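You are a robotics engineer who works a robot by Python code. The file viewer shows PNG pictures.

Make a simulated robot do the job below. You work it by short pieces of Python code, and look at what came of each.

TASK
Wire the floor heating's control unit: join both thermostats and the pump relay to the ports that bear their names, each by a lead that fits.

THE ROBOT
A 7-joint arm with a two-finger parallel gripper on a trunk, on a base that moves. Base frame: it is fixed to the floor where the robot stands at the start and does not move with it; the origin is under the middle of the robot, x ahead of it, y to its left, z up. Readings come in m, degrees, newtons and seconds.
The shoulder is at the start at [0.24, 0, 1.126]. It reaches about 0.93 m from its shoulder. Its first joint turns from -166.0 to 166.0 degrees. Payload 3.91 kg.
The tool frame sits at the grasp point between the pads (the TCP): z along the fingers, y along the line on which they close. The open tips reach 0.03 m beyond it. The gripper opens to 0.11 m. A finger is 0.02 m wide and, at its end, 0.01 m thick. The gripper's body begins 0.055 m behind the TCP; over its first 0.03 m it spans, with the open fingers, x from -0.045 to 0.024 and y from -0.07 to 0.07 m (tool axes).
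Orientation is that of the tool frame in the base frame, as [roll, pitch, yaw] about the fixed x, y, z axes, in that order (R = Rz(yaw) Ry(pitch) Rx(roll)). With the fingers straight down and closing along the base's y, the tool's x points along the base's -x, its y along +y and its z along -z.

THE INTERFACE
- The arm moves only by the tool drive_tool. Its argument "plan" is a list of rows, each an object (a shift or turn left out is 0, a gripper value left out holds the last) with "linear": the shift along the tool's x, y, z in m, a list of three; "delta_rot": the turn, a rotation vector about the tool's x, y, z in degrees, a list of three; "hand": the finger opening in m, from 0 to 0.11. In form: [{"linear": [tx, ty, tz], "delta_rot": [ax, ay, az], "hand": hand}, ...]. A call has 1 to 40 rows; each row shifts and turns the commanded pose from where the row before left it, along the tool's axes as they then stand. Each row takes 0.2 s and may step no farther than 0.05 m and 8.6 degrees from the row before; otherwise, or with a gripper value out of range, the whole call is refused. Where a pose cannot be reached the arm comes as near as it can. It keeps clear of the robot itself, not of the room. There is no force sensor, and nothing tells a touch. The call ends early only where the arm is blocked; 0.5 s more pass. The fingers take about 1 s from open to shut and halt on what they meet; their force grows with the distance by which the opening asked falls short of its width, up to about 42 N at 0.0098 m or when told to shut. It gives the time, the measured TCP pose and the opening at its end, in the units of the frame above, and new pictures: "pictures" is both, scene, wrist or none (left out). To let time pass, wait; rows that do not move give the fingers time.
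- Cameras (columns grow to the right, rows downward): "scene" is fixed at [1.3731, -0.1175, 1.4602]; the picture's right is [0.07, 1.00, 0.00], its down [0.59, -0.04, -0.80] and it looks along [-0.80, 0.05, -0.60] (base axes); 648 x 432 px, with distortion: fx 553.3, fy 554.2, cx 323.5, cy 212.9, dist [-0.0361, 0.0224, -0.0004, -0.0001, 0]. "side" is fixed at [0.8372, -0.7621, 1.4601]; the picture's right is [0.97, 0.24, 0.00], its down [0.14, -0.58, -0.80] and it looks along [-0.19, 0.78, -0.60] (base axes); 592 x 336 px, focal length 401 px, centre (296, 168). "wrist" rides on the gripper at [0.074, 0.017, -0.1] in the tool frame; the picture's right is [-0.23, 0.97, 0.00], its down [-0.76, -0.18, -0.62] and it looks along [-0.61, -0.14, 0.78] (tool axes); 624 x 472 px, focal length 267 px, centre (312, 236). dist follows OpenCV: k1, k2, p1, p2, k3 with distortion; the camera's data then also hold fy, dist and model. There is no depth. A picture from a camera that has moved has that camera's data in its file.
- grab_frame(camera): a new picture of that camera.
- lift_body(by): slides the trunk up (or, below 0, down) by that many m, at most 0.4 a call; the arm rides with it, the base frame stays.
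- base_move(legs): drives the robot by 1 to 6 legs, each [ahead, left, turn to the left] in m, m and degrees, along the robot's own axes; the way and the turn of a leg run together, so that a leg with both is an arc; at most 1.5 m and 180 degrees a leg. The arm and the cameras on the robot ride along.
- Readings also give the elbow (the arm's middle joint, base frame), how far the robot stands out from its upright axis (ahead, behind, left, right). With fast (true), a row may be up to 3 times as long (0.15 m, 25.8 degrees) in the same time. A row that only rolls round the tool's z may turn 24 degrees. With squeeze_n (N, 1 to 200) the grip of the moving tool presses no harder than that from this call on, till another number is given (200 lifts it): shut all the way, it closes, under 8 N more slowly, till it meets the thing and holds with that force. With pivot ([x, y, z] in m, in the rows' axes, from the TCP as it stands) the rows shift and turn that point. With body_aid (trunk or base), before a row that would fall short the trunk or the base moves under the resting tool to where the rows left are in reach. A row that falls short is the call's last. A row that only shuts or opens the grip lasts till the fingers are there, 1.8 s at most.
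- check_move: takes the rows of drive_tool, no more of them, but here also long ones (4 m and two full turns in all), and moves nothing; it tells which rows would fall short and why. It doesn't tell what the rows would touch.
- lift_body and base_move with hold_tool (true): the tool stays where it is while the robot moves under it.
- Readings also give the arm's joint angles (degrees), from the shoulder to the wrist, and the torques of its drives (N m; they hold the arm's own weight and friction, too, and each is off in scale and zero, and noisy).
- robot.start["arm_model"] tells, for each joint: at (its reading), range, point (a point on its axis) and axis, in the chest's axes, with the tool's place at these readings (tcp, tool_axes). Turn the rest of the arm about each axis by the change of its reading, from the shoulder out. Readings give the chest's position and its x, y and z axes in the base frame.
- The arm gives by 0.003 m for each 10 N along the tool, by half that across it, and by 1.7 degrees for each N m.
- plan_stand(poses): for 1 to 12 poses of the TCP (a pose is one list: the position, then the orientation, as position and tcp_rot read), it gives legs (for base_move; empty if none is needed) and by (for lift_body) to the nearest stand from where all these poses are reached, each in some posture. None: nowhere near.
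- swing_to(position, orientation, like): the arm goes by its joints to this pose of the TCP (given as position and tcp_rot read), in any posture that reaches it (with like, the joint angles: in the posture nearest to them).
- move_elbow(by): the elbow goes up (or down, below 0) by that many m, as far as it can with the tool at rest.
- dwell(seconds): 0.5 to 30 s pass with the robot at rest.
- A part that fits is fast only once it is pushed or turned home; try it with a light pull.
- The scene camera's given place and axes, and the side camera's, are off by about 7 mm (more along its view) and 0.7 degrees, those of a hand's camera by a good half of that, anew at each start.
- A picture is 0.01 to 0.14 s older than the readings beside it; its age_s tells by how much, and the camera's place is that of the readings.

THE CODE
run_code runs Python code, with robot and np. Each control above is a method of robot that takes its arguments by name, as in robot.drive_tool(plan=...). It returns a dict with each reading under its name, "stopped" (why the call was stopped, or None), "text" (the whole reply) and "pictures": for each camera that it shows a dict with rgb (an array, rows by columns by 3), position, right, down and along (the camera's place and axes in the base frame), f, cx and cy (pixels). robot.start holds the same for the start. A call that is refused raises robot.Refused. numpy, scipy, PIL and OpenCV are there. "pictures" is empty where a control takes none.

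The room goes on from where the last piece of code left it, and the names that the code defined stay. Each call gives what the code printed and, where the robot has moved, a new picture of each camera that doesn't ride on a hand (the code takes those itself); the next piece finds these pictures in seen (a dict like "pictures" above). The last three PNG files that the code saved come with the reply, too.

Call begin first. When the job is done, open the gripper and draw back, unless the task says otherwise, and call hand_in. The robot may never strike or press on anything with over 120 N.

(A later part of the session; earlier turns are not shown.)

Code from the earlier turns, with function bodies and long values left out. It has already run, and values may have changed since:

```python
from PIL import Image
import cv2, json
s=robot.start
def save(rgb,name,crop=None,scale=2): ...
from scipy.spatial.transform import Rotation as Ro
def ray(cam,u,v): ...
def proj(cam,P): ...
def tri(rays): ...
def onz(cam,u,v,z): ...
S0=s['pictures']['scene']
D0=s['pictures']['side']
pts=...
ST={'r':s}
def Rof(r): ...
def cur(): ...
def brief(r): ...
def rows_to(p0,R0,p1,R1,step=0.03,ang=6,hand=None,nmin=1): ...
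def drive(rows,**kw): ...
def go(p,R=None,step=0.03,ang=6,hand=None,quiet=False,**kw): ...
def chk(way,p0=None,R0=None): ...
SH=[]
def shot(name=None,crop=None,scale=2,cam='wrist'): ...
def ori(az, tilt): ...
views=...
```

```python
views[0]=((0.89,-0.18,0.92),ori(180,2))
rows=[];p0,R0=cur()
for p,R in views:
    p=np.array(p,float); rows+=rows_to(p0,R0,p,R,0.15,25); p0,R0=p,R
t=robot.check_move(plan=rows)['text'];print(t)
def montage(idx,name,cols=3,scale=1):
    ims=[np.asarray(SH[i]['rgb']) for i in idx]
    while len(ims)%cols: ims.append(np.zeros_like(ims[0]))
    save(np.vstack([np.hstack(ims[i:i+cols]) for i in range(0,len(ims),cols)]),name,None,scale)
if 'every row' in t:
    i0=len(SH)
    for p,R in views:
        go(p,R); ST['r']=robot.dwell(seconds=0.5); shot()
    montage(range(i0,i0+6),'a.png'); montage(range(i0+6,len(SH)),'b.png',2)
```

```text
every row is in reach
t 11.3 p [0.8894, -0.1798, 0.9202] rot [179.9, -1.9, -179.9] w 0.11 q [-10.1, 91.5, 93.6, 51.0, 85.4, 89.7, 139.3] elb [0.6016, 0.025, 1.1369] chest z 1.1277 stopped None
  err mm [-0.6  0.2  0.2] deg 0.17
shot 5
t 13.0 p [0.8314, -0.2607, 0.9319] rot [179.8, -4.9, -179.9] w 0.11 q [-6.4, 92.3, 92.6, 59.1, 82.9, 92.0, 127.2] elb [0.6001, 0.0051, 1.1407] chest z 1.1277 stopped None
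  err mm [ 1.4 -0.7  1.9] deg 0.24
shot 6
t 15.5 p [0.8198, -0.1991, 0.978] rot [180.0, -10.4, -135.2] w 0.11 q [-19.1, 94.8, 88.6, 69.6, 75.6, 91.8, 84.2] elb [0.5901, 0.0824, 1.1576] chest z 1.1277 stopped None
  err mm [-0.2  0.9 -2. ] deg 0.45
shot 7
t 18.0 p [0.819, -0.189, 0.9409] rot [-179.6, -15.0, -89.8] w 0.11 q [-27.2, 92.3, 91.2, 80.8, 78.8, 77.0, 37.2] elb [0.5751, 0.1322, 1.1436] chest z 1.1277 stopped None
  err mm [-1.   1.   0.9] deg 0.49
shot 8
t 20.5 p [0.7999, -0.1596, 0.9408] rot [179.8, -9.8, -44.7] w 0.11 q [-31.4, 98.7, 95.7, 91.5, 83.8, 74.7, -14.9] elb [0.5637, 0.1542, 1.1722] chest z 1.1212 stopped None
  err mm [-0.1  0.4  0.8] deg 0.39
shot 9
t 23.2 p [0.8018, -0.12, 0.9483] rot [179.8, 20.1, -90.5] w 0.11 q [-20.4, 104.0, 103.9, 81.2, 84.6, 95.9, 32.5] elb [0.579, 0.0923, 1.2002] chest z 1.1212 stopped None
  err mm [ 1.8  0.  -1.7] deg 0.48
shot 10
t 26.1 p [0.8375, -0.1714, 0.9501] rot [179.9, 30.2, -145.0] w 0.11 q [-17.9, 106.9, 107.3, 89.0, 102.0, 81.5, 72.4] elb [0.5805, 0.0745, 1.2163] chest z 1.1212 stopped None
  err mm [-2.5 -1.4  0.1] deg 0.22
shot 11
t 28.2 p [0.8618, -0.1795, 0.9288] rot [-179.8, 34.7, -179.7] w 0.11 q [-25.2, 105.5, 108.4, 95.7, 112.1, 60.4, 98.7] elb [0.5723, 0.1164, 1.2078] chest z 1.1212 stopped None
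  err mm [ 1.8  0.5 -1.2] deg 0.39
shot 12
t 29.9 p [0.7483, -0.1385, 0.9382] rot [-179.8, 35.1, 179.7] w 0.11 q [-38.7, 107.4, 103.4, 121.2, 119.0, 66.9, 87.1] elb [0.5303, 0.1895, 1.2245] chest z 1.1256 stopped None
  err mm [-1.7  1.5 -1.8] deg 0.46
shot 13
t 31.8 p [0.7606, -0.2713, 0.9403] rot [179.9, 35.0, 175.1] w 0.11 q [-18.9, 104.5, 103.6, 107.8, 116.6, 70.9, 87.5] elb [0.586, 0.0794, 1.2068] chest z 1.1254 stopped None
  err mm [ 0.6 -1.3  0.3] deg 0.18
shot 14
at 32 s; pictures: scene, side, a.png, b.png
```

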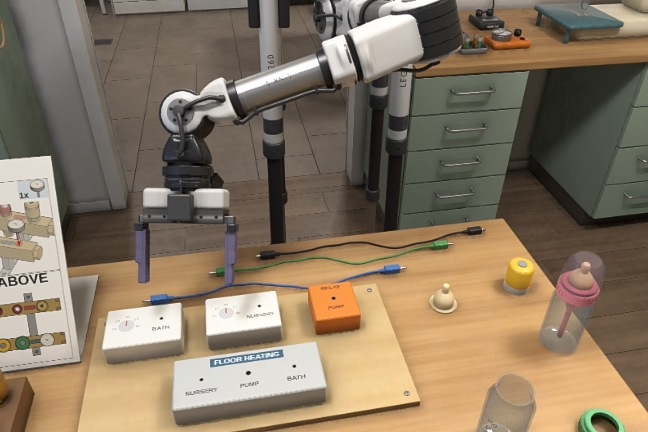

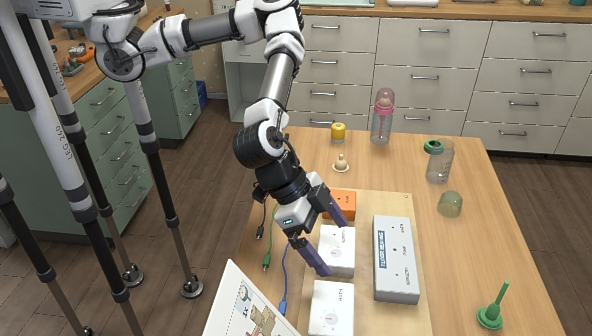

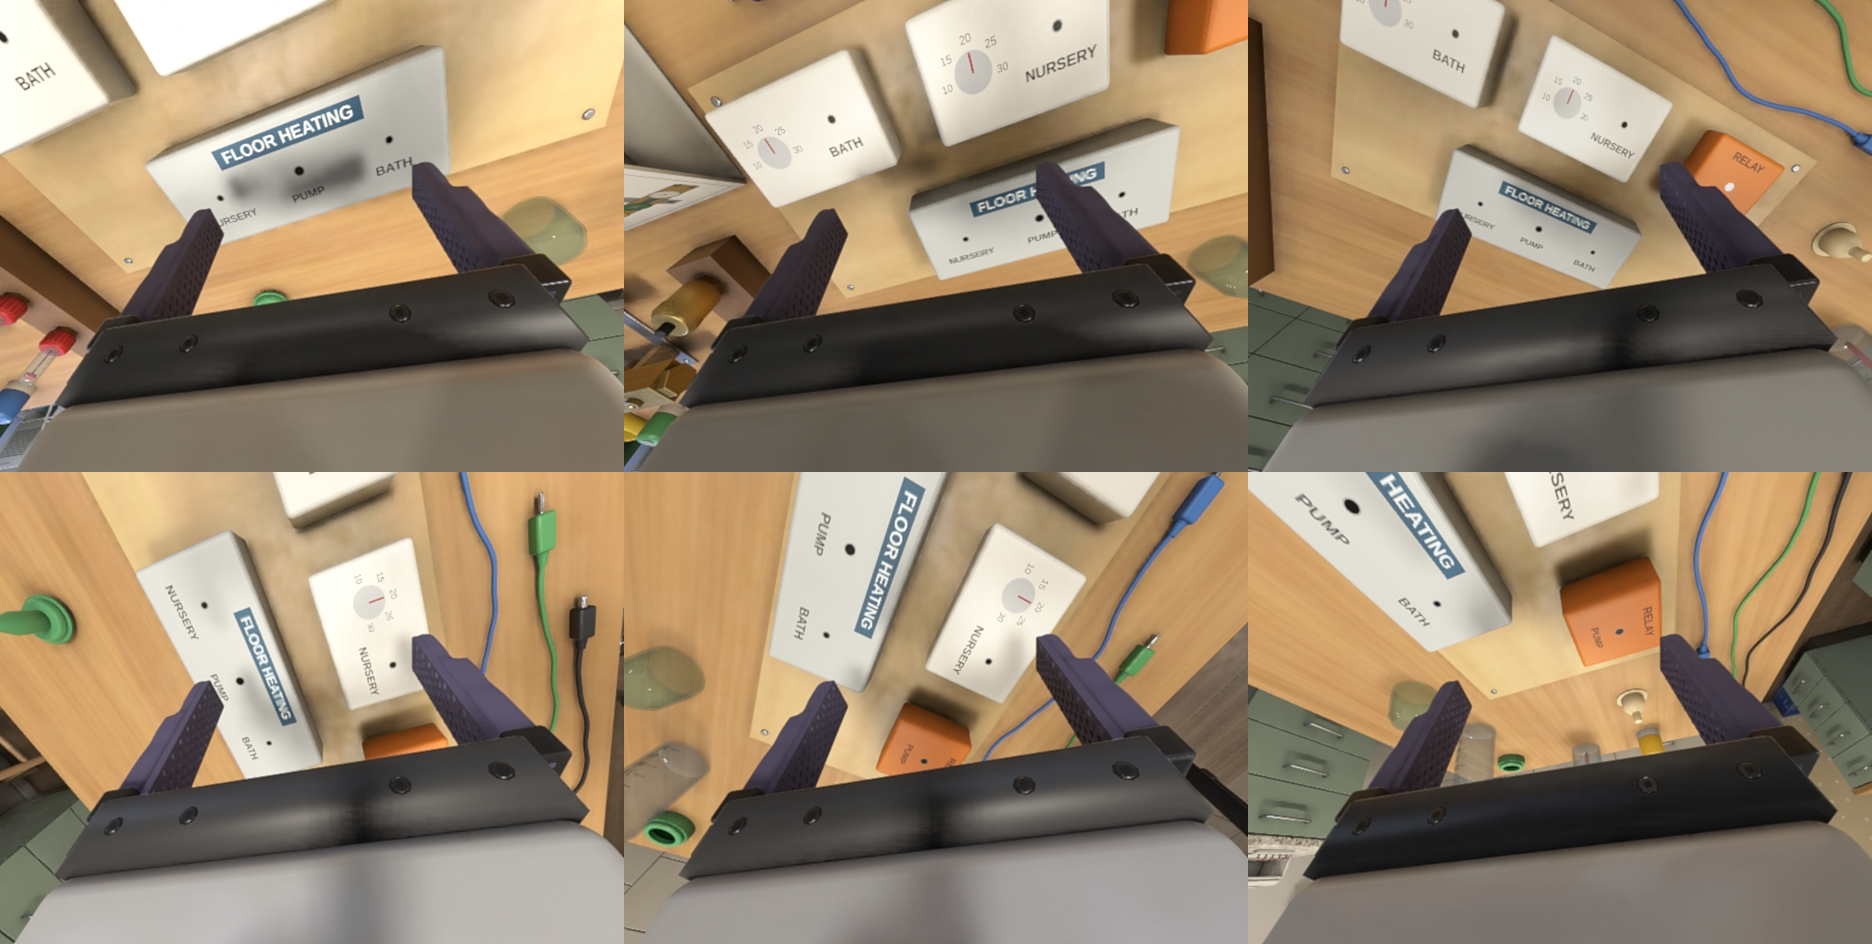

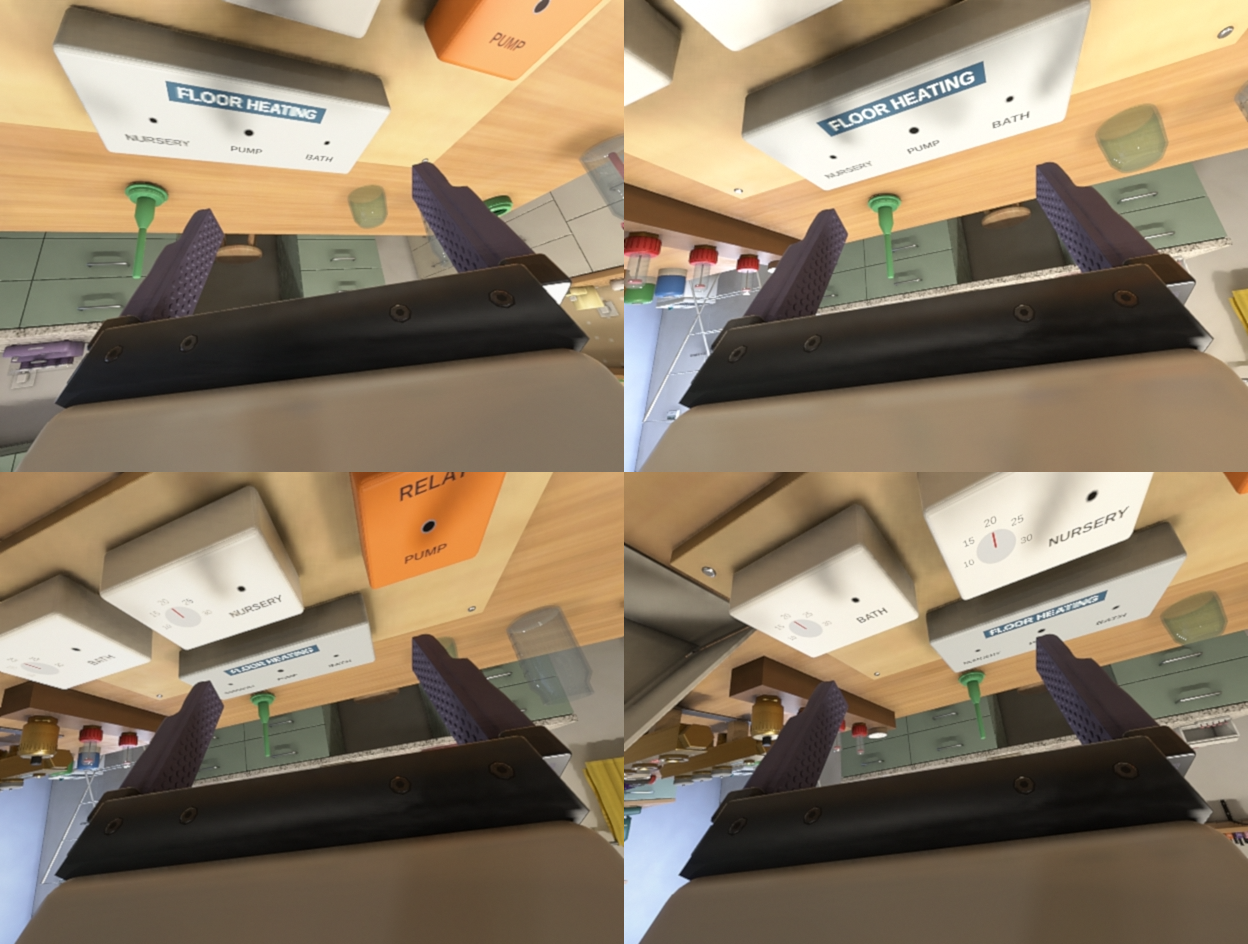

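```python
from scipy import ndimage as ndi
from scipy.optimize import least_squares
def blob(rgb,u,v,r=7,ch=None):
    g=np.asarray(rgb).astype(float); g=g[...,0] if ch==0 else g.mean(2)
    u0,v0=int(round(u)),int(round(v))
    x0,x1,y0,y1=max(u0-r,0),u0+r+1,max(v0-r,0),v0+r+1
    P=g[y0:y1,x0:x1]; bg=np.percentile(P,70)
    sub=ndi.gaussian_filter(P,0.7); yy,xx=np.mgrid[y0:y0+P.shape[0],x0:x0+P.shape[1]]
    m=(np.hypot(xx-u,yy-v)<3.1); i=np.unravel_index(np.argmin(np.where(m,sub,999)),P.shape)
    D=(bg-P)/(bg-sub[i]); lab,_=ndi.label(D>0.4); mk=ndi.binary_dilation(lab==lab[i])
    wt=np.clip(D-0.15,0,0.7)*mk
    return np.array([(wt*xx).sum()/wt.sum(),(wt*yy).sum()/wt.sum()]),wt.sum()/0.7
seeds={3:{'bath':(294,268)},
4:{'bath':(55.5,215),'nurs':(221,151),'relay':(393,92),'cuP':(262,294),'cuB':(328.5,276),'cuN':(201,310)},
5:{'cuN':(220,198),'cuP':(299,171),'cuB':(389,140)},
6:{'bath':(831-624,119),'nurs':(1057-624,25),'cuN':(965-624,239),'cuP':(1039-624,218),'cuB':(1122-624,195)},
7:{'bath':(1455-1248,34),'nurs':(1624-1248,125),'cuN':(1480-1248,204),'cuP':(1538-1248,229),'cuB':(1592-1248,252)},
8:{'cuN':(204,605-472),'cuP':(240,681-472),'cuB':(269,743-472),'nurs':(393,665-472)},
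9:{'cuP':(850-624,549-472),'cuB':(826-624,635-472),'nurs':(988-624,661-472),'relay':(923-624,761-472)},
10:{'cuP':(1352-1248,506-472),'cuB':(1437-1248,604-472),'relay':(1619-1248,632-472)},
11:{'cuN':(153,120),'cuP':(249,133),'cuB':(327,143)},
12:{'cuN':(833-624,157),'cuP':(914-624,131),'cuB':(1009-624,99)},
13:{'bath':(76,649-472),'nurs':(241,589-472),'relay':(429,526-472),'cuP':(280,671-472),'cuB':(336,656-472)},
14:{'bath':(855-624,600-472),'nurs':(1092-624,496-472),'cuN':(977-624,651-472),'cuB':(1116-624,608-472)}}
OBS=[]
for i,d in seeds.items():
    for k,(u,v) in d.items():
        uv,a=blob(SH[i]['rgb'],u,v,r=9 if k in('cuP','relay') else 7,ch=0); OBS.append((i,k,uv))
# hand-eye as given
for i in (0,5,9,12):
    c=SH[i]; print(c['R'].T@(c['position']-c['p']), (c['R'].T@np.column_stack([c['right'],c['down'],c['along']])).T.ravel())
names=['bath','nurs','relay','cuN','cuP','cuB']
H0={'bath':[.7931,-.3201,.848],'nurs':[.7758,-.1748,.848],'relay':[.7674,-.0614,.848],'cuN':[.9061,-.2488,.848],'cuP':[.8995,-.1867,.848],'cuB':[.8923,-.125,.848]}
def camM(c): return np.column_stack([c['right'],c['down'],c['along']])
def corr(c,x):
    M=camM(c); d=dict(c); M2=M@Ro.from_rotvec(x[3:6]).as_matrix()
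    d['position']=c['position']+M@x[:3]; d['right'],d['down'],d['along']=M2.T
    return d
def res(x):
    H={k:np.array([x[6+2*j],x[7+2*j],x[18]]) for j,k in enumerate(names)}
    return np.concatenate([proj(corr(SH[i],x[:6]),H[k])-uv for i,k,uv in OBS])
x0=np.r_[np.zeros(6),np.array([H0[k][:2] for k in names]).ravel(),.848]
print('before',np.sqrt(np.mean(res(x0)**2)))
sol=least_squares(res,x0,loss='soft_l1',x_scale=0.01);x=sol.x
print('after',np.sqrt(np.mean(res(x)**2)),x[:3]*1000,np.degrees(x[3:6]),x[6:18].reshape(6,2),x[18])
for (i,k,uv),e in zip(OBS,res(x).reshape(-1,2)): print(i,k,uv.round(1),e.round(2))
```

```text
[ 0.0724  0.0179 -0.1005] [-0.2279  0.9737 -0.0011 -0.761  -0.1788 -0.6236 -0.6075 -0.1413  0.7817]
[ 0.0743  0.0183 -0.101 ] [-0.2282  0.9736 -0.0017 -0.7611 -0.1794 -0.6233 -0.6071 -0.141   0.7821]
[ 0.073   0.0162 -0.0986] [-0.2296  0.9732 -0.0025 -0.7601 -0.1809 -0.6241 -0.6078 -0.1413  0.7814]
[ 0.0746  0.0187 -0.101 ] [-0.226   0.9741 -0.0004 -0.7613 -0.1769 -0.6239 -0.6078 -0.1407  0.7814]
before 10.28954840875901
after 0.766864428422533 [-0.4793 -3.8867 -0.3289] [0.028  0.8386 0.0016] [[ 0.7791 -0.3175]
 [ 0.7618 -0.1744]
 [ 0.7523 -0.0612]
 [ 0.8919 -0.2465]
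 [ 0.8845 -0.1853]
 [ 0.8771 -0.1241]] 0.8486333445593734
3 bath [294.2 268. ] [-0.1   2.84]
4 bath [ 55.3 215.2] [-1.06 -0.09]
4 nurs [221.  151.1] [-0.6  -0.19]
4 relay [392.7  92.4] [ 0.56 -0.52]
4 cuP [261.5 294.1] [ 0.29 -0.24]
4 cuB [328.2 276.4] [ 0.31 -0.13]
4 cuN [200.8 310.3] [ 0.35 -0.41]
5 cuN [219.9 197.8] [-0.53  0.06]
5 cuP [298.8 170.6] [-0.48  0.08]
5 cuB [388.7 139.3] [-0.44  0.41]
6 bath [207.1 118.9] [ 0.61 -0.51]
6 nurs [432.8  25.4] [0.61 0.41]
6 cuN [341.2 238.8] [ 0.3  -0.77]
6 cuP [415.  217.7] [-0.04 -0.48]
6 cuB [497.4 194.2] [-0.62 -0.13]
7 bath [206.9  33.4] [-0.39  0.99]
7 nurs [376.  124.4] [-0.17  1.21]
7 cuN [231.9 203.5] [0.26 0.98]
7 cuP [290.4 228.6] [0.17 0.9 ]
7 cuB [344.3 252. ] [-0.01  0.61]
8 cuN [204.  132.9] [-0.72 -0.57]
8 cuP [239.7 208.8] [-0.35 -0.37]
8 cuB [268.6 270.7] [-0.05 -0.57]
8 nurs [392.5 192.5] [-0.04 -0.63]
9 cuP [225.6  77.1] [0.11 0.09]
9 cuB [201.9 162.7] [0.11 0.46]
9 nurs [364.1 189.2] [1.01 0.37]
9 relay [299.7 288.9] [0.52 0.07]
10 cuP [103.4  34.1] [-0.1  -0.25]
10 cuB [188.7 131.5] [ 0.16 -0.38]
10 relay [371.  159.2] [ 0.12 -0.22]
11 cuN [152.8 120. ] [0.36 2.82]
11 cuP [248.4 132.3] [0.68 2.61]
11 cuB [326.5 142.5] [0.67 2.29]
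12 cuN [208.7 156.6] [-0.72 -0.69]
12 cuP [289.6 130.1] [-0.46 -0.37]
12 cuB [385.3  98.7] [-0.14 -0.04]
13 bath [ 75.6 177. ] [ 0.65 -0.61]
13 nurs [240.9 116.4] [0.18 0.45]
13 relay [428.3  54.1] [-0.12  1.52]
13 cuP [280.2 198.4] [ 0.4  -0.66]
13 cuB [335.7 183.4] [ 0.29 -0.39]
14 bath [231.  127.6] [-1.26 -1.29]
14 nurs [467.6  23.6] [ 0.  -0.4]
14 cuN [353.4 178.2] [-0.36 -1.  ]
14 cuB [491.4 135.1] [ 0.15 -0.34]
at 32 s; pictures: none, as the robot has not moved
```

```python
ids=sorted(seeds)
Tc=np.mean([SH[i]['R'].T@(SH[i]['position']-SH[i]['p']) for i in range(len(SH))],0)
Mc=Ro.from_matrix([SH[i]['R'].T@camM(SH[i]) for i in range(len(SH))]).mean().as_matrix()
print(Tc,Mc.T)
def camfrom(p,R,x,base=None):
    M=R@Mc; d={'f':266.9,'cx':312.,'cy':236.}
    d['position']=p+R@Tc+M@x[:3]; d['right'],d['down'],d['along']=(M@Ro.from_rotvec(x[3:6]).as_matrix()).T
    return d
def pose_est(c,a):
    Rk=camM(c)@Mc.T; pk=c['position']-Rk@Tc
    R=c['R']@Ro.from_rotvec(a*Ro.from_matrix(c['R'].T@Rk).as_rotvec()).as_matrix()
    return (1-a)*c['p']+a*pk,R
for a in (0,0.25,0.5,0.75,1):
    PE={i:pose_est(SH[i],a) for i in ids}
    def res(x):
        H={k:np.array([x[6+2*j],x[7+2*j],x[18]]) for j,k in enumerate(names)}
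        return np.concatenate([proj(camfrom(*PE[i],x[:6]),H[k])-uv for i,k,uv in OBS])
    x=least_squares(res,x0,x_scale=0.01).x
    print(a,np.sqrt(np.mean(res(x)**2)).round(3),x[:3]*1000,np.degrees(x[3:6]),x[6:19])
# free per-shot offsets
PE={i:pose_est(SH[i],0.75) for i in ids}
def res2(x):
    H={k:np.array([x[6+2*j],x[7+2*j],x[18]]) for j,k in enumerate(names)}
    o=x[19:].reshape(-1,6); cams={i:camfrom(PE[i][0]+o[j,:3],PE[i][1]@Ro.from_rotvec(o[j,3:]).as_matrix(),x[:6]) for j,i in enumerate(ids)}
    return np.r_[np.concatenate([proj(cams[i],H[k])-uv for i,k,uv in OBS])/0.15,(o[:,:3]/0.0006).ravel(),(o[:,3:]/0.0015).ravel(),x[:3]/0.004,x[3:6]/0.007]
sol=least_squares(res2,np.r_[x0,np.zeros(6*len(ids))],x_scale=0.001);x=sol.x
print(np.sqrt(np.mean(res2(x)[:2*len(OBS)]**2))*.15,x[:3]*1000,np.degrees(x[3:6]),x[6:19])
sd=np.sqrt(np.diag(np.linalg.inv(sol.jac.T@sol.jac)));print('sd',sd[:19]*1000)
print(np.c_[x[19:].reshape(-1,6)[:,:3]*1000,np.degrees(x[19:].reshape(-1,6)[:,3:])].round(2))
```

```text
[ 0.0737  0.0179 -0.1002] [[-0.2275  0.9738 -0.0002]
 [-0.7611 -0.178  -0.6237]
 [-0.6074 -0.1417  0.7817]]
0 0.635 [-0.7976 -3.4813 -0.8868] [0.2151 0.7245 0.1395] [ 0.779  -0.319   0.7617 -0.1747  0.752  -0.0604  0.8931 -0.2483  0.8858 -0.1863  0.8784 -0.1244  0.8468]
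0.25 0.543 [-0.7208 -3.6289 -0.7418] [0.1566 0.7538 0.1028] [ 0.779  -0.3186  0.7617 -0.1747  0.752  -0.0606  0.8927 -0.2479  0.8854 -0.186   0.8781 -0.1244  0.8472]
0.5 0.535 [-0.6433 -3.7657 -0.6006] [0.0999 0.7827 0.0662] [ 0.779  -0.3182  0.7618 -0.1746  0.7521 -0.0608  0.8924 -0.2474  0.8851 -0.1858  0.8777 -0.1243  0.8476]
0.75 0.614 [-0.565  -3.8917 -0.4632] [0.0452 0.8114 0.0295] [ 0.779  -0.3178  0.7618 -0.1745  0.7521 -0.061   0.8921 -0.247   0.8848 -0.1856  0.8774 -0.1242  0.8481]
1 0.756 [-0.4857 -4.0068 -0.3299] [-0.0076  0.8397 -0.0071] [ 0.779  -0.3175  0.7619 -0.1744  0.7522 -0.0612  0.8918 -0.2466  0.8844 -0.1853  0.8771 -0.1241  0.8485]
0.03845715478303185 [-0.0799 -1.9182 -0.692 ] [0.4488 0.5921 0.2781] [ 0.7785 -0.3178  0.7618 -0.174   0.7527 -0.0603  0.892  -0.2474  0.8849 -0.1859  0.8778 -0.1243  0.8483]
sd [0.3602 0.4609 0.5069 1.0087 1.5013 1.2255 0.3343 0.4607 0.2702 0.2748 0.3579 0.4219 0.3931 0.3628 0.3696 0.2989 0.3762 0.3247 0.6167]
[[ 0.67 -0.13  0.48  0.01 -0.02 -0.  ]
 [-0.27  0.65  0.31 -0.04  0.04 -0.07]
 [-0.07 -0.45 -0.06  0.    0.    0.03]
 [-0.63  0.36 -1.    0.02  0.04  0.04]
 [ 0.44  0.55  0.13  0.   -0.02 -0.04]
 [-0.05 -0.48 -0.1   0.01  0.04 -0.04]
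 [-0.2  -0.2   0.3  -0.01 -0.01  0.01]
 [ 0.03  0.08 -0.12 -0.   -0.01  0.04]
 [ 0.59  0.24  1.2   0.02 -0.03 -0.02]
 [-0.35 -0.42 -0.46  0.01  0.02  0.01]
 [ 0.6   0.15 -0.17 -0.04 -0.03 -0.01]
 [-0.75 -0.35 -0.51 -0.02  0.01  0.04]]
at 32 s; pictures: none, as the robot has not moved
```

```python
PE={i:pose_est(SH[i],0.45) for i in ids}
def res2(x):
    H={k:np.array([x[6+2*j],x[7+2*j],x[18]]) for j,k in enumerate(names)}
    o=x[19:].reshape(-1,6); cams={i:camfrom(PE[i][0]+o[j,:3],PE[i][1]@Ro.from_rotvec(o[j,3:]).as_matrix(),x[:6]) for j,i in enumerate(ids)}
    return np.r_[np.concatenate([proj(cams[i],H[k])-uv for i,k,uv in OBS])/0.07,(o[:,:3]/0.00055).ravel(),(o[:,3:]/0.001).ravel(),x[:3]/0.004,x[3:6]/0.007]
sol=least_squares(res2,np.r_[x0,np.zeros(6*len(ids))],x_scale=0.001);x=sol.x
print(np.sqrt(np.mean(res2(x)[:2*len(OBS)]**2))*.07,x[:3]*1000,np.degrees(x[3:6]),x[6:19])
sd=np.sqrt(np.diag(np.linalg.inv(sol.jac.T@sol.jac)));print('sd',sd[:19]*1000)
print(np.c_[x[19:].reshape(-1,6)[:,:3]*1000,np.degrees(x[19:].reshape(-1,6)[:,3:])].round(2))
XH=x[:6].copy(); H={k:np.array([x[6+2*j],x[7+2*j],x[18]]) for j,k in enumerate(names)}
def wc(c):
    if isinstance(c,int): c=SH[c]
    p,R=pose_est(c,0.45); d=camfrom(p,R,XH); d['rgb']=c['rgb']; d['p']=p; d['R']=R; return d
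CT=camfrom(np.zeros(3),np.eye(3),XH); print('camera in tool',CT)
def projN(cam,P):
    q=P-cam['position']; z=q@cam['along']; x=q@cam['right']/z; y=q@cam['down']/z
    if 'dist' in cam:
        k1,k2,p1,p2,k3=cam['dist']; r2=x*x+y*y; m=1+k1*r2+k2*r2*r2+k3*r2**3
        x,y=x*m+2*p1*x*y+p2*(r2+2*x*x), y*m+p1*(r2+2*y*y)+2*p2*x*y
    return np.stack([cam['cx']+cam['f']*x,cam['cy']+cam.get('fy',cam['f'])*y],-1)
def top(cam,c,half,z,ppm=8,grid=0.01,hy=None):
    # top view: picture down = +x, picture right = +y
    hy=hy or half; n=int(2*half*1000*ppm); m=int(2*hy*1000*ppm)
    xs=c[0]-half+(np.arange(n))/ppm/1000; ys=c[1]-hy+(np.arange(m))/ppm/1000
    X,Y=np.meshgrid(xs,ys,indexing='ij'); uv=projN(cam,np.stack([X,Y,np.full_like(X,z)],-1)).astype(np.float32)
    im=cv2.remap(np.asarray(cam['rgb']).astype(np.uint8),uv[...,0],uv[...,1],cv2.INTER_CUBIC)
    if grid:
        ov=im.copy()
        for g in np.arange(np.ceil(xs[0]/grid),xs[-1]/grid):
            r=int(round((g*grid-xs[0])*1000*ppm)); cv2.line(ov,(0,r),(m,r),(0,255,255),1); cv2.putText(im,'%.0f'%(g*grid*1000),(2,r-2),0,0.42,(255,0,0),1);cv2.putText(ov,'%.0f'%(g*grid*1000),(2,r-2),0,0.42,(255,0,0),1)
        for g in np.arange(np.ceil(ys[0]/grid),ys[-1]/grid):
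            r=int(round((g*grid-ys[0])*1000*ppm)); cv2.line(ov,(r,0),(r,n),(0,255,255),1); cv2.putText(im,'%.0f'%(g*grid*1000),(r+2,12),0,0.42,(255,0,0),1);cv2.putText(ov,'%.0f'%(g*grid*1000),(r+2,12),0,0.42,(255,0,0),1)
        im=cv2.addWeighted(im,0.6,ov,0.4,0)
    return im
# pin tips from two wrist views
print('g1 tip',tri([ray(wc(2),433/2-.25,380/2-.25),ray(wc(3),639/2-.25,94/2-.25),ray(wc(8),541,492-472)]))
print('k1 tip',tri([ray(wc(2),625/2-.25,206/2-.25),ray(wc(8),584,596-472)]))
print('screw',tri([ray(wc(2),1236/2-.25,400/2-.25),ray(wc(7),1795-1248,168)]))
print('screw2',tri([ray(wc(5),588,114),ray(wc(9),765-624,732-472),ray(wc(10),1494-1248,691-472),ray(wc(12),1225-624,32)]))
print('screw3',tri([ray(wc(5),128,261),ray(wc(6),850-624,287),ray(wc(7),1346-1248,170),ray(wc(12),738-624,190)]))
print('screw4',tri([ray(wc(6),716-624,101),ray(wc(14),709-624,571-472)]))
save(np.vstack([np.hstack([top(wc(0),(0.555,0.226),0.035,0.807),top(wc(0),(0.592,0.152),0.035,0.807),top(wc(1),(0.65,0.05),0.035,0.807)]),
np.hstack([top(wc(2),(0.597,-0.168),0.035,0.807),top(wc(2),(0.635,-0.242),0.035,0.807),top(wc(3),(0.697,-0.343),0.035,0.807)])]),'a.png',None,1)
```

```text
0.03334805276541865 [-0.3086 -1.9375 -0.7193] [0.4569 0.584  0.3075] [ 0.7786 -0.3182  0.762  -0.1742  0.7528 -0.0603  0.8923 -0.2478  0.8852 -0.1862  0.8781 -0.1245  0.848 ]
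sd [0.2838 0.3866 0.4519 0.5752 0.9773 0.8184 0.2732 0.4106 0.2386 0.2428 0.2878 0.3703 0.3458 0.3121 0.3293 0.258  0.3285 0.2817 0.5558]
[[ 0.34 -0.35  0.32  0.01 -0.01  0.  ]
 [-0.01  0.61  0.22 -0.05  0.07 -0.06]
 [ 0.07 -0.31  0.14 -0.01  0.    0.05]
 [-0.79  0.44 -0.83  0.04  0.03  0.01]
 [ 0.3   0.49  0.23  0.   -0.01 -0.01]
 [ 0.12 -0.31 -0.38  0.02  0.03 -0.06]
 [-0.   -0.17 -0.15 -0.01 -0.02  0.04]
 [-0.14 -0.16  0.15  0.   -0.    0.03]
 [ 0.61  0.19  0.65  0.03 -0.   -0.01]
 [-0.51 -0.19 -0.44  0.01  0.01 -0.01]
 [ 0.46 -0.06  0.25 -0.04 -0.06 -0.  ]
 [-0.46 -0.18 -0.15 -0.   -0.02  0.01]]
camera in tool {'f': 266.9, 'cx': 312.0, 'cy': 236.0, 'position': array([ 0.0757,  0.018 , -0.0996]), 'right': array([-0.2254,  0.9742, -0.0115]), 'down': array([-0.7648, -0.1843, -0.6174]), 'along': array([-0.6036, -0.1304,  0.7866])}
g1 tip (array([ 0.6366, -0.2674,  0.8074]), [0.0011, 0.0005, 0.0006])
k1 tip (array([ 0.5966, -0.1872,  0.8072]), [0.0007, 0.0007])
screw (array([0.7018, 0.0042, 0.8122]), [0.0004, 0.0004])
screw2 (array([0.9043, 0.0255, 0.8145]), [0.0003, 0.0001, 0.0006, 0.0004])
screw3 (array([ 0.9541, -0.3896,  0.8124]), [0.0003, 0.001, 0.0012, 0.0003])
screw4 (array([ 0.7511, -0.4131,  0.8122]), [0.0003, 0.0003])
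at 32 s; pictures: a.png
```

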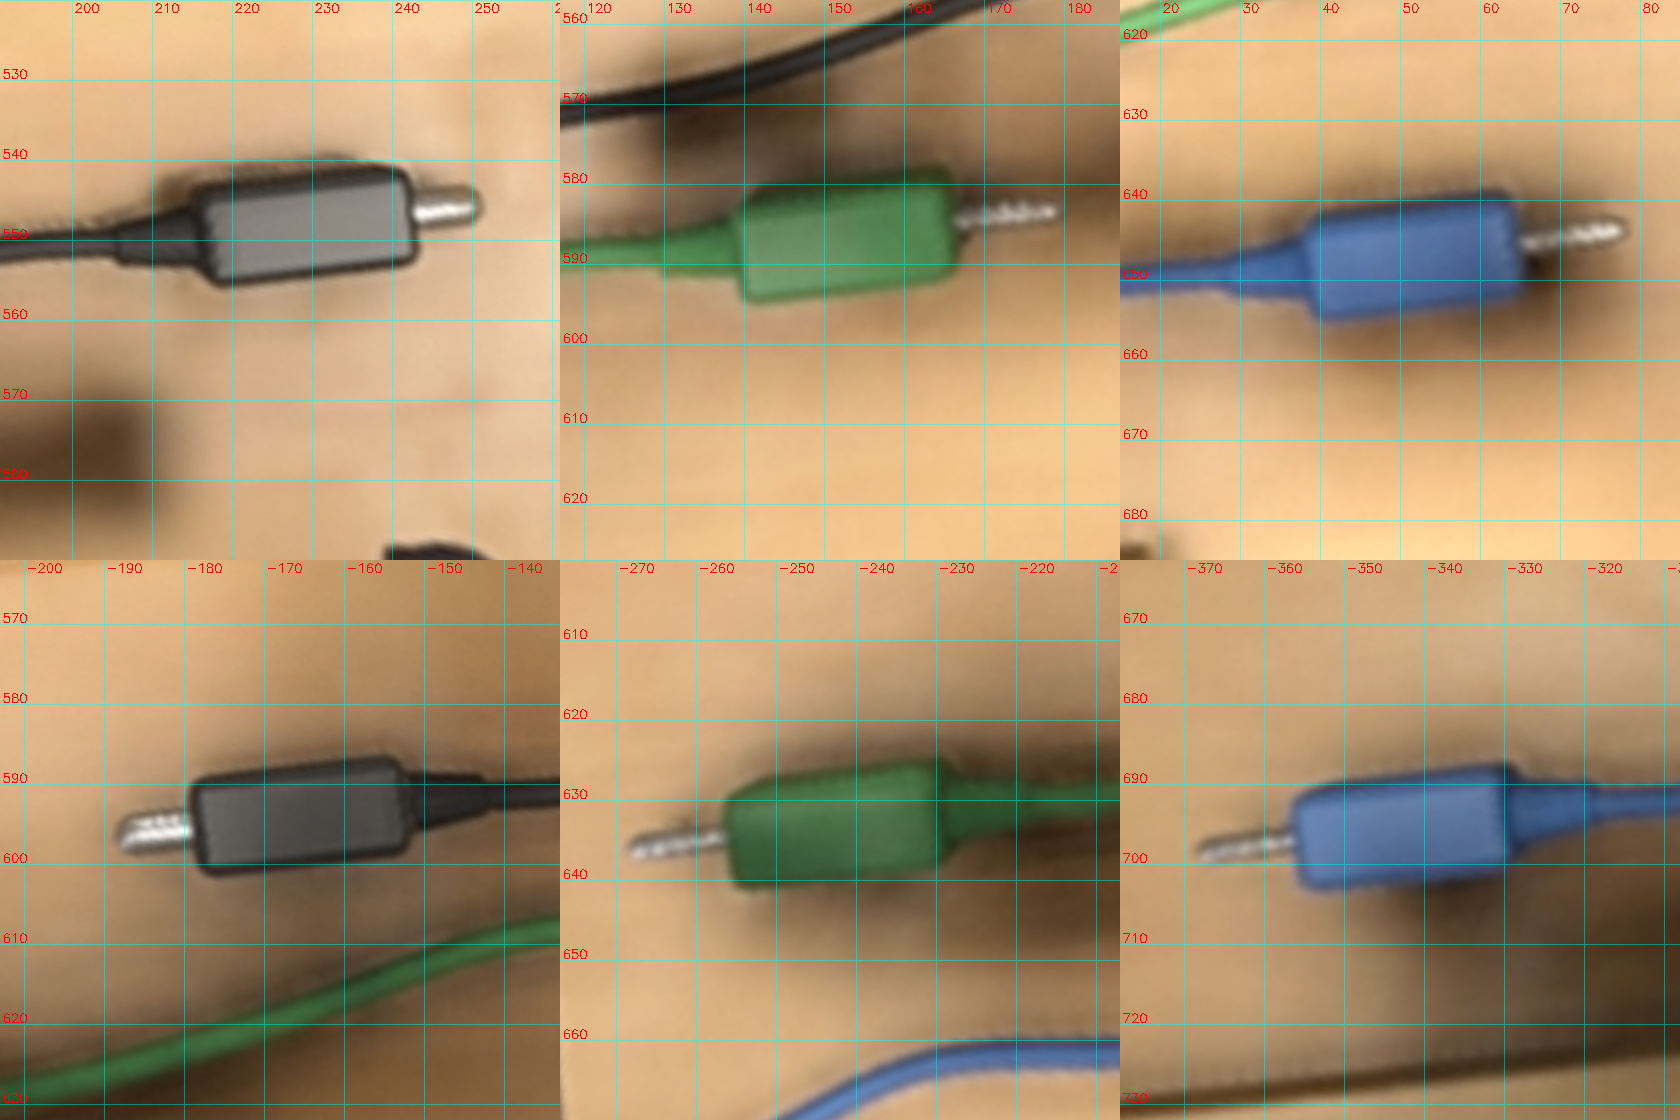

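```python
def ony(cam,u,v,y):
    o,d=ray(cam,u,v); return o+d*(y-o[1])/d[1]
for (u,v,y) in [(419,419,-.055),(447,467,-.055),(826,330,.055),(825,392,.055),(383,630,-.055),(916,546,.055),(975,537,.055),(290,641,-.055)]:
    print(ony(CT,u/2-.25,v/2-.25,y)*1000)
save(SH[0]['rgb'],'a.png',(90,140,560,350),3)
def fitcam(c,obs,sig=0.3):
    def r(x): return np.r_[np.concatenate([proj(corr(c,x),P)-uv for P,uv in obs])/sig,x[:3]/0.006,x[3:]/0.01]
    x=least_squares(r,np.zeros(6),x_scale=0.01).x; print(x[:3]*1000,np.degrees(x[3:]),(r(x)[:-6]*sig).round(2)); return x
sp=lambda a:np.array([60+(a[0]+.5)/3-.5,200+(a[1]+.5)/3-.5]); dp=lambda b:np.array([200+(b[0]+.5)/4-.5,110+(b[1]+.5)/4-.5])
PL={'k2':(0.5483,0.2293),'g2':(0.586,0.153),'b2':(0.6465,0.0515),'k1':(0.594,-0.1655),'g1':(0.633,-0.2432),'b1':(0.6955,-0.3435)}
oS=[(H[k],blob(S0['rgb'],*sp(pts[k][0]),r=5,ch=0)[0]) for k in names if k in pts]+[(H['bath'],blob(S0['rgb'],*sp((304,355)),r=5,ch=0)[0])]
oD=[(H[k],blob(D0['rgb'],*dp(pts[k][1]),r=3,ch=0)[0]) for k in names if k in pts]
for k,v in PL.items():
    oS.append((np.r_[v,.8065],sp(pts[k][0]))); oD.append((np.r_[v,.8065],dp(pts[k][1])))
for k,P in (('screw',[0.7018,0.0042,0.8125]),('screw2',[0.9045,0.0258,0.8125])):
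    oS.append((np.array(P),sp(pts[k][0]))); oD.append((np.array(P),dp(pts[k][1])))
XS=fitcam(S0,oS);XD=fitcam(D0,oD)
SC=corr(S0,XS);DC=corr(D0,XD)
def fx(which,rgb=None):
    d=dict(SC if which=='scene' else DC); d['rgb']=rgb if rgb is not None else robot.grab_frame(camera=which)['pictures'][which]['rgb']; return d
save(top(fx('scene',S0['rgb']),(0.76,-0.1),0.28,0.803,ppm=1.7,grid=0.05,hy=0.45),'b.png',None,1)
save(top(fx('side',D0['rgb']),(0.83,-0.1),0.35,0.803,ppm=1.5,grid=0.05,hy=0.45),'c.png',None,1)
```

```text
[  9.6896 -55.      28.3327]
[ -8.3577 -55.      29.0358]
[13.184 55.    22.611]
[-4.7429 55.     23.3244]
[ -9.2073 -55.     -28.4016]
[ -6.0615  55.     -31.2535]
[ 11.6234  55.     -46.1011]
[ 11.3817 -55.     -44.838 ]
[-5.7206 -2.074  12.6226] [ 0.4959  0.3244 -0.1691] [ 0.19  0.16  0.39  0.17  0.13  0.17  0.21  0.07  0.26  0.09  0.24  0.13  0.51  0.02 -0.15  0.14  0.2   0.09  1.16 -0.17 -1.18  0.19 -0.84 -0.02  0.26 -0.07
 -1.25 -0.9 ]
[-9.4613  0.4691  1.9845] [ 0.0939 -0.3273 -0.331 ] [ 0.3  -0.48  0.37 -0.37 -0.13 -0.53 -0.11 -0.24  0.03 -0.04  0.46 -0.   -0.1  -0.17 -0.12 -0.06  0.31 -0.39  0.16  0.98 -0.51  0.63  0.06 -0.11 -0.61  0.72]
at 32 s; pictures: a.png, b.png, c.png
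```

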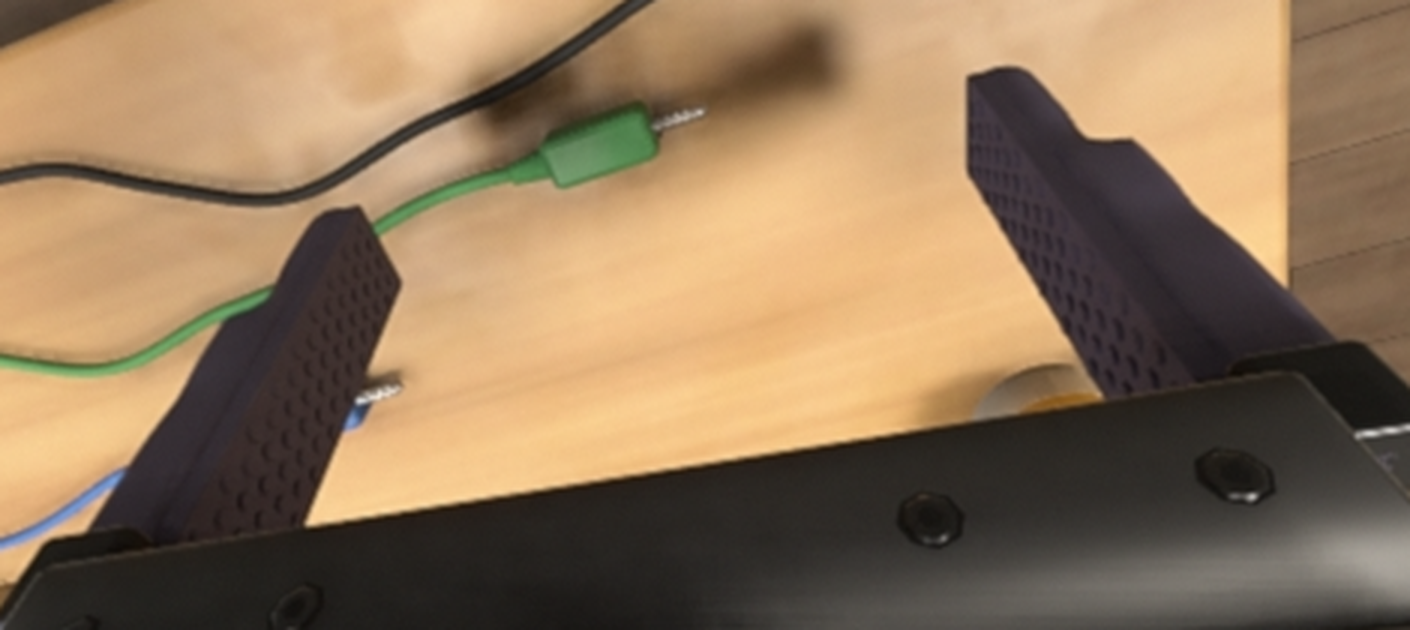

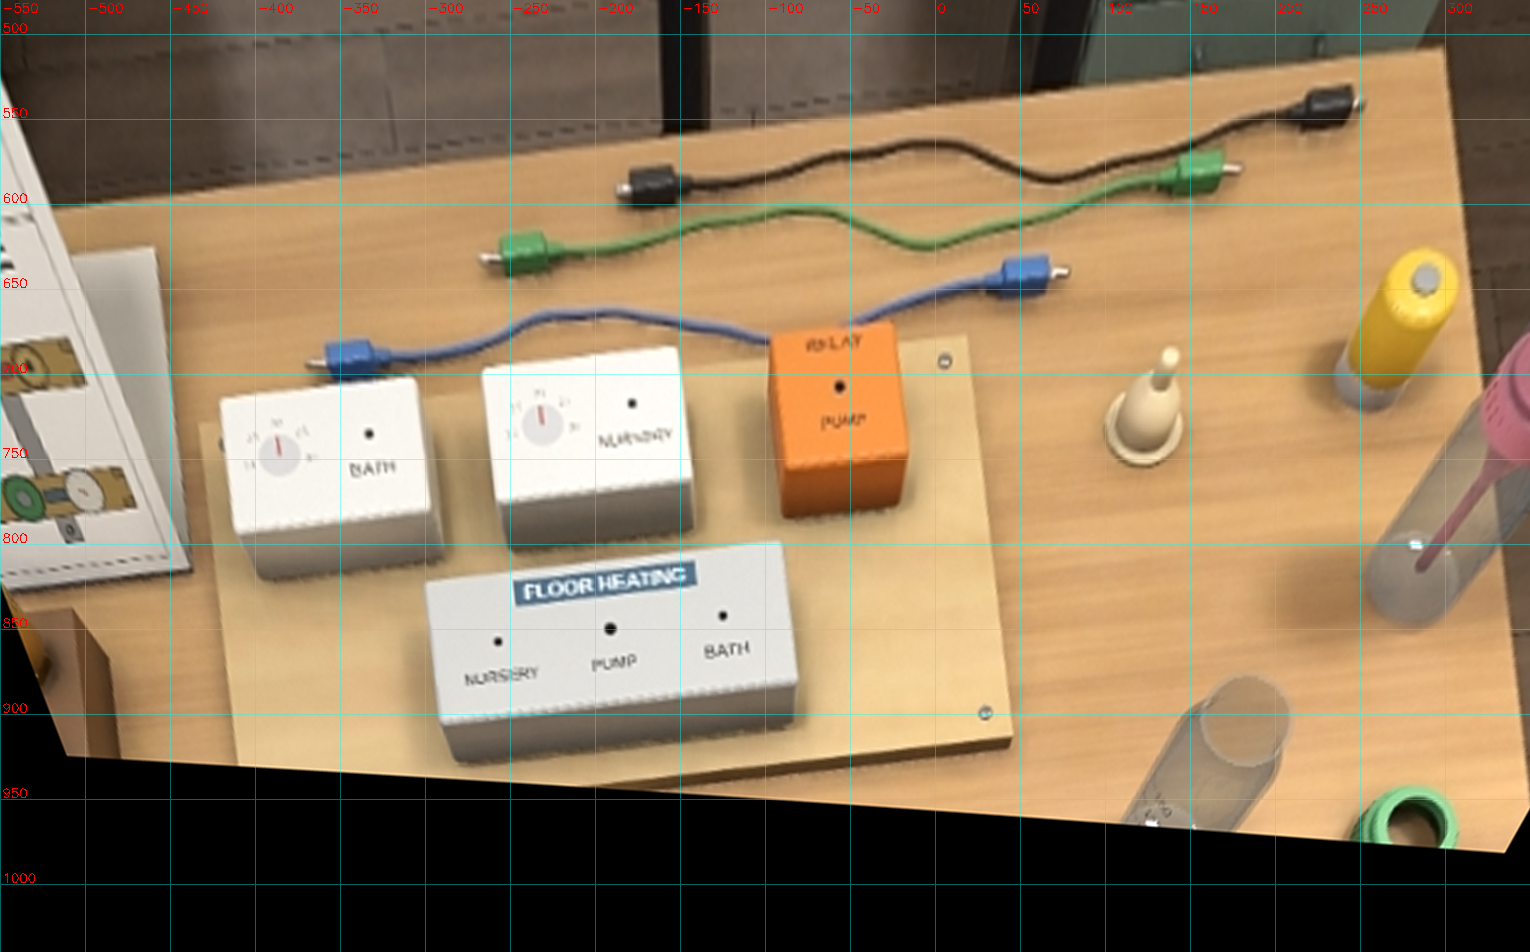

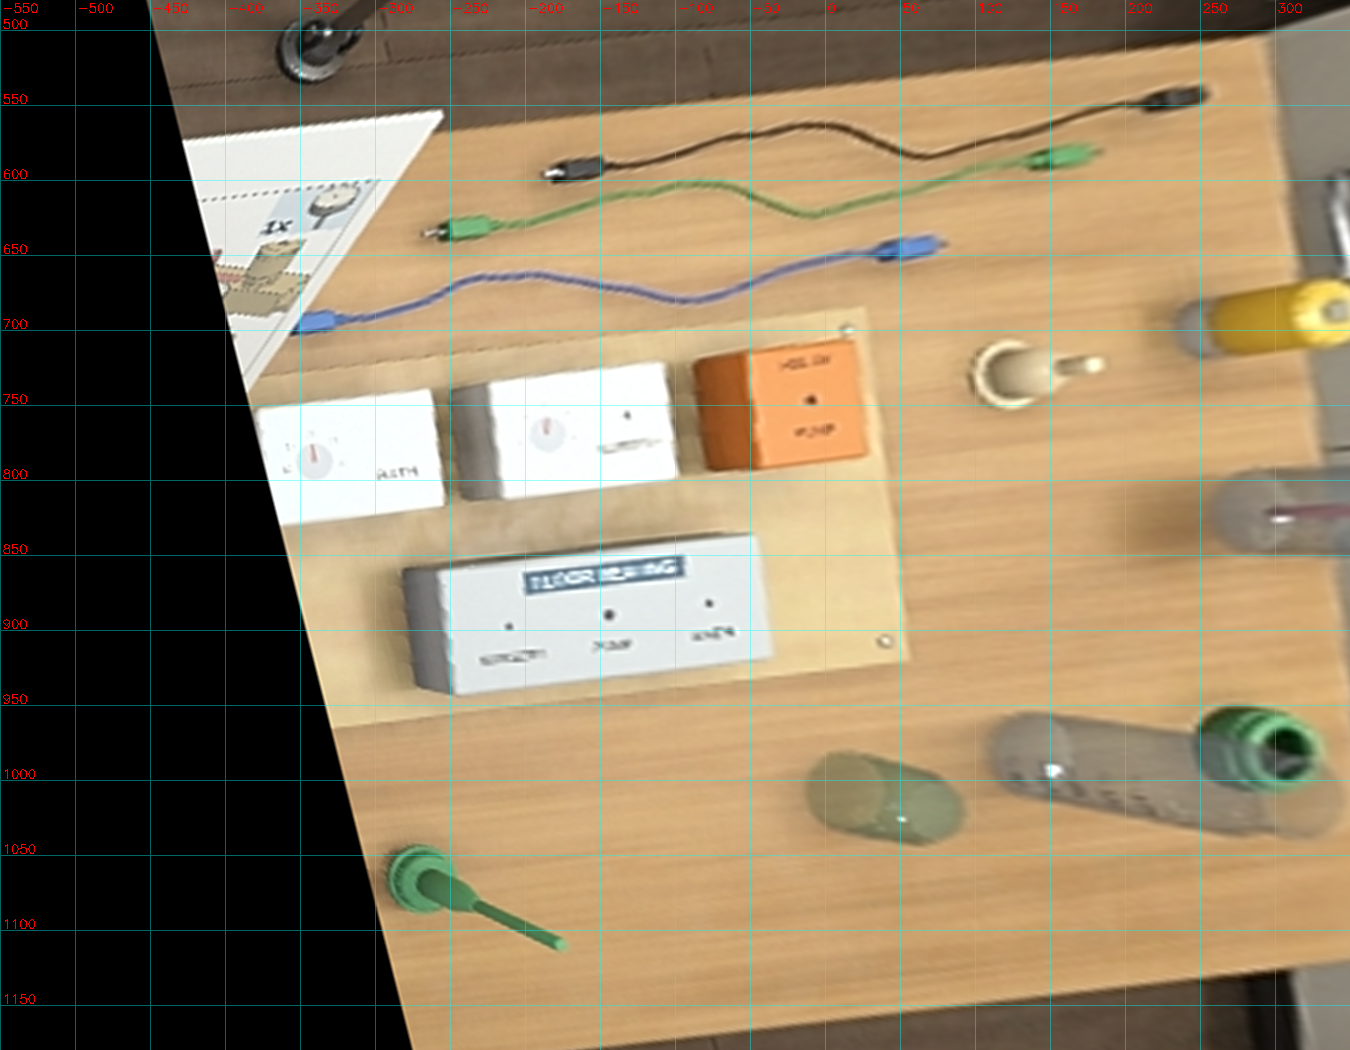

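```python
def hand(wd,n=2,**kw):
    r=drive([{'hand':float(wd)}]+[{}]*0+[{'linear':[0,0,0]}]*n,**kw); print('width',r['grip_width']); return r
go((0.70,-0.10,0.98),ori(180,0))
FS=[]
for wd in (0.11,0.07,0.03,0.012):
    hand(wd); ST['r']=robot.dwell(seconds=0.5); FS.append(shot())
save(np.vstack([np.hstack([np.asarray(c['rgb'])[150:260,170:450] for c in FS[i:i+2]]) for i in (0,2)]),'a.png',None,3)
hand(0.03)
def overlay_tool(cam,scale=5,half=70):
    p,R=cur(); c=proj(cam,p+R@np.array([0,0,-0.06])); x0,y0=int(c[0]-half),int(c[1]-half)
    im=np.array(Image.fromarray(np.asarray(cam['rgb'])).crop((x0,y0,x0+2*half,y0+2*half)).resize((2*half*scale,)*2,Image.LANCZOS))
    f=lambda q:tuple(int(round(v)) for v in (proj(cam,p+R@np.array(q))-[x0,y0]+.5)*scale-.5)
    for z in (-0.055,-0.085):
        Q=[(-.045,-.07,z),(.024,-.07,z),(.024,.07,z),(-.045,.07,z)]
        for a,b in zip(Q,Q[1:]+Q[:1]): cv2.line(im,f(a),f(b),(255,0,0),1)
    cv2.circle(im,f(CT['position']),4,(0,255,0),1)
    for sx in(-.01,.01):
        for sy in(-.015,.015): cv2.circle(im,f((sx,sy,.03)),2,(255,255,0),1)
    return im
save(overlay_tool(fx('scene'),5,90),'b.png',None,1); save(overlay_tool(fx('side'),7,65),'c.png',None,1)
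```

```text
t 34.1 p [0.7012, -0.0991, 0.9806] rot [180.0, 0.4, -179.6] w 0.11 q [-43.2, 105.8, 92.2, 109.4, 76.1, 82.6, 114.7] elb [0.5164, 0.2116, 1.2217] chest z 1.1254 stopped None
  err mm [1.2 0.9 0.6] deg 0.57
width 0.11
shot 15
width 0.0699
shot 16
width 0.0298
shot 17
width 0.0119
shot 18
width 0.0301
at 42 s; pictures: scene, side, a.png, b.png, c.png
```

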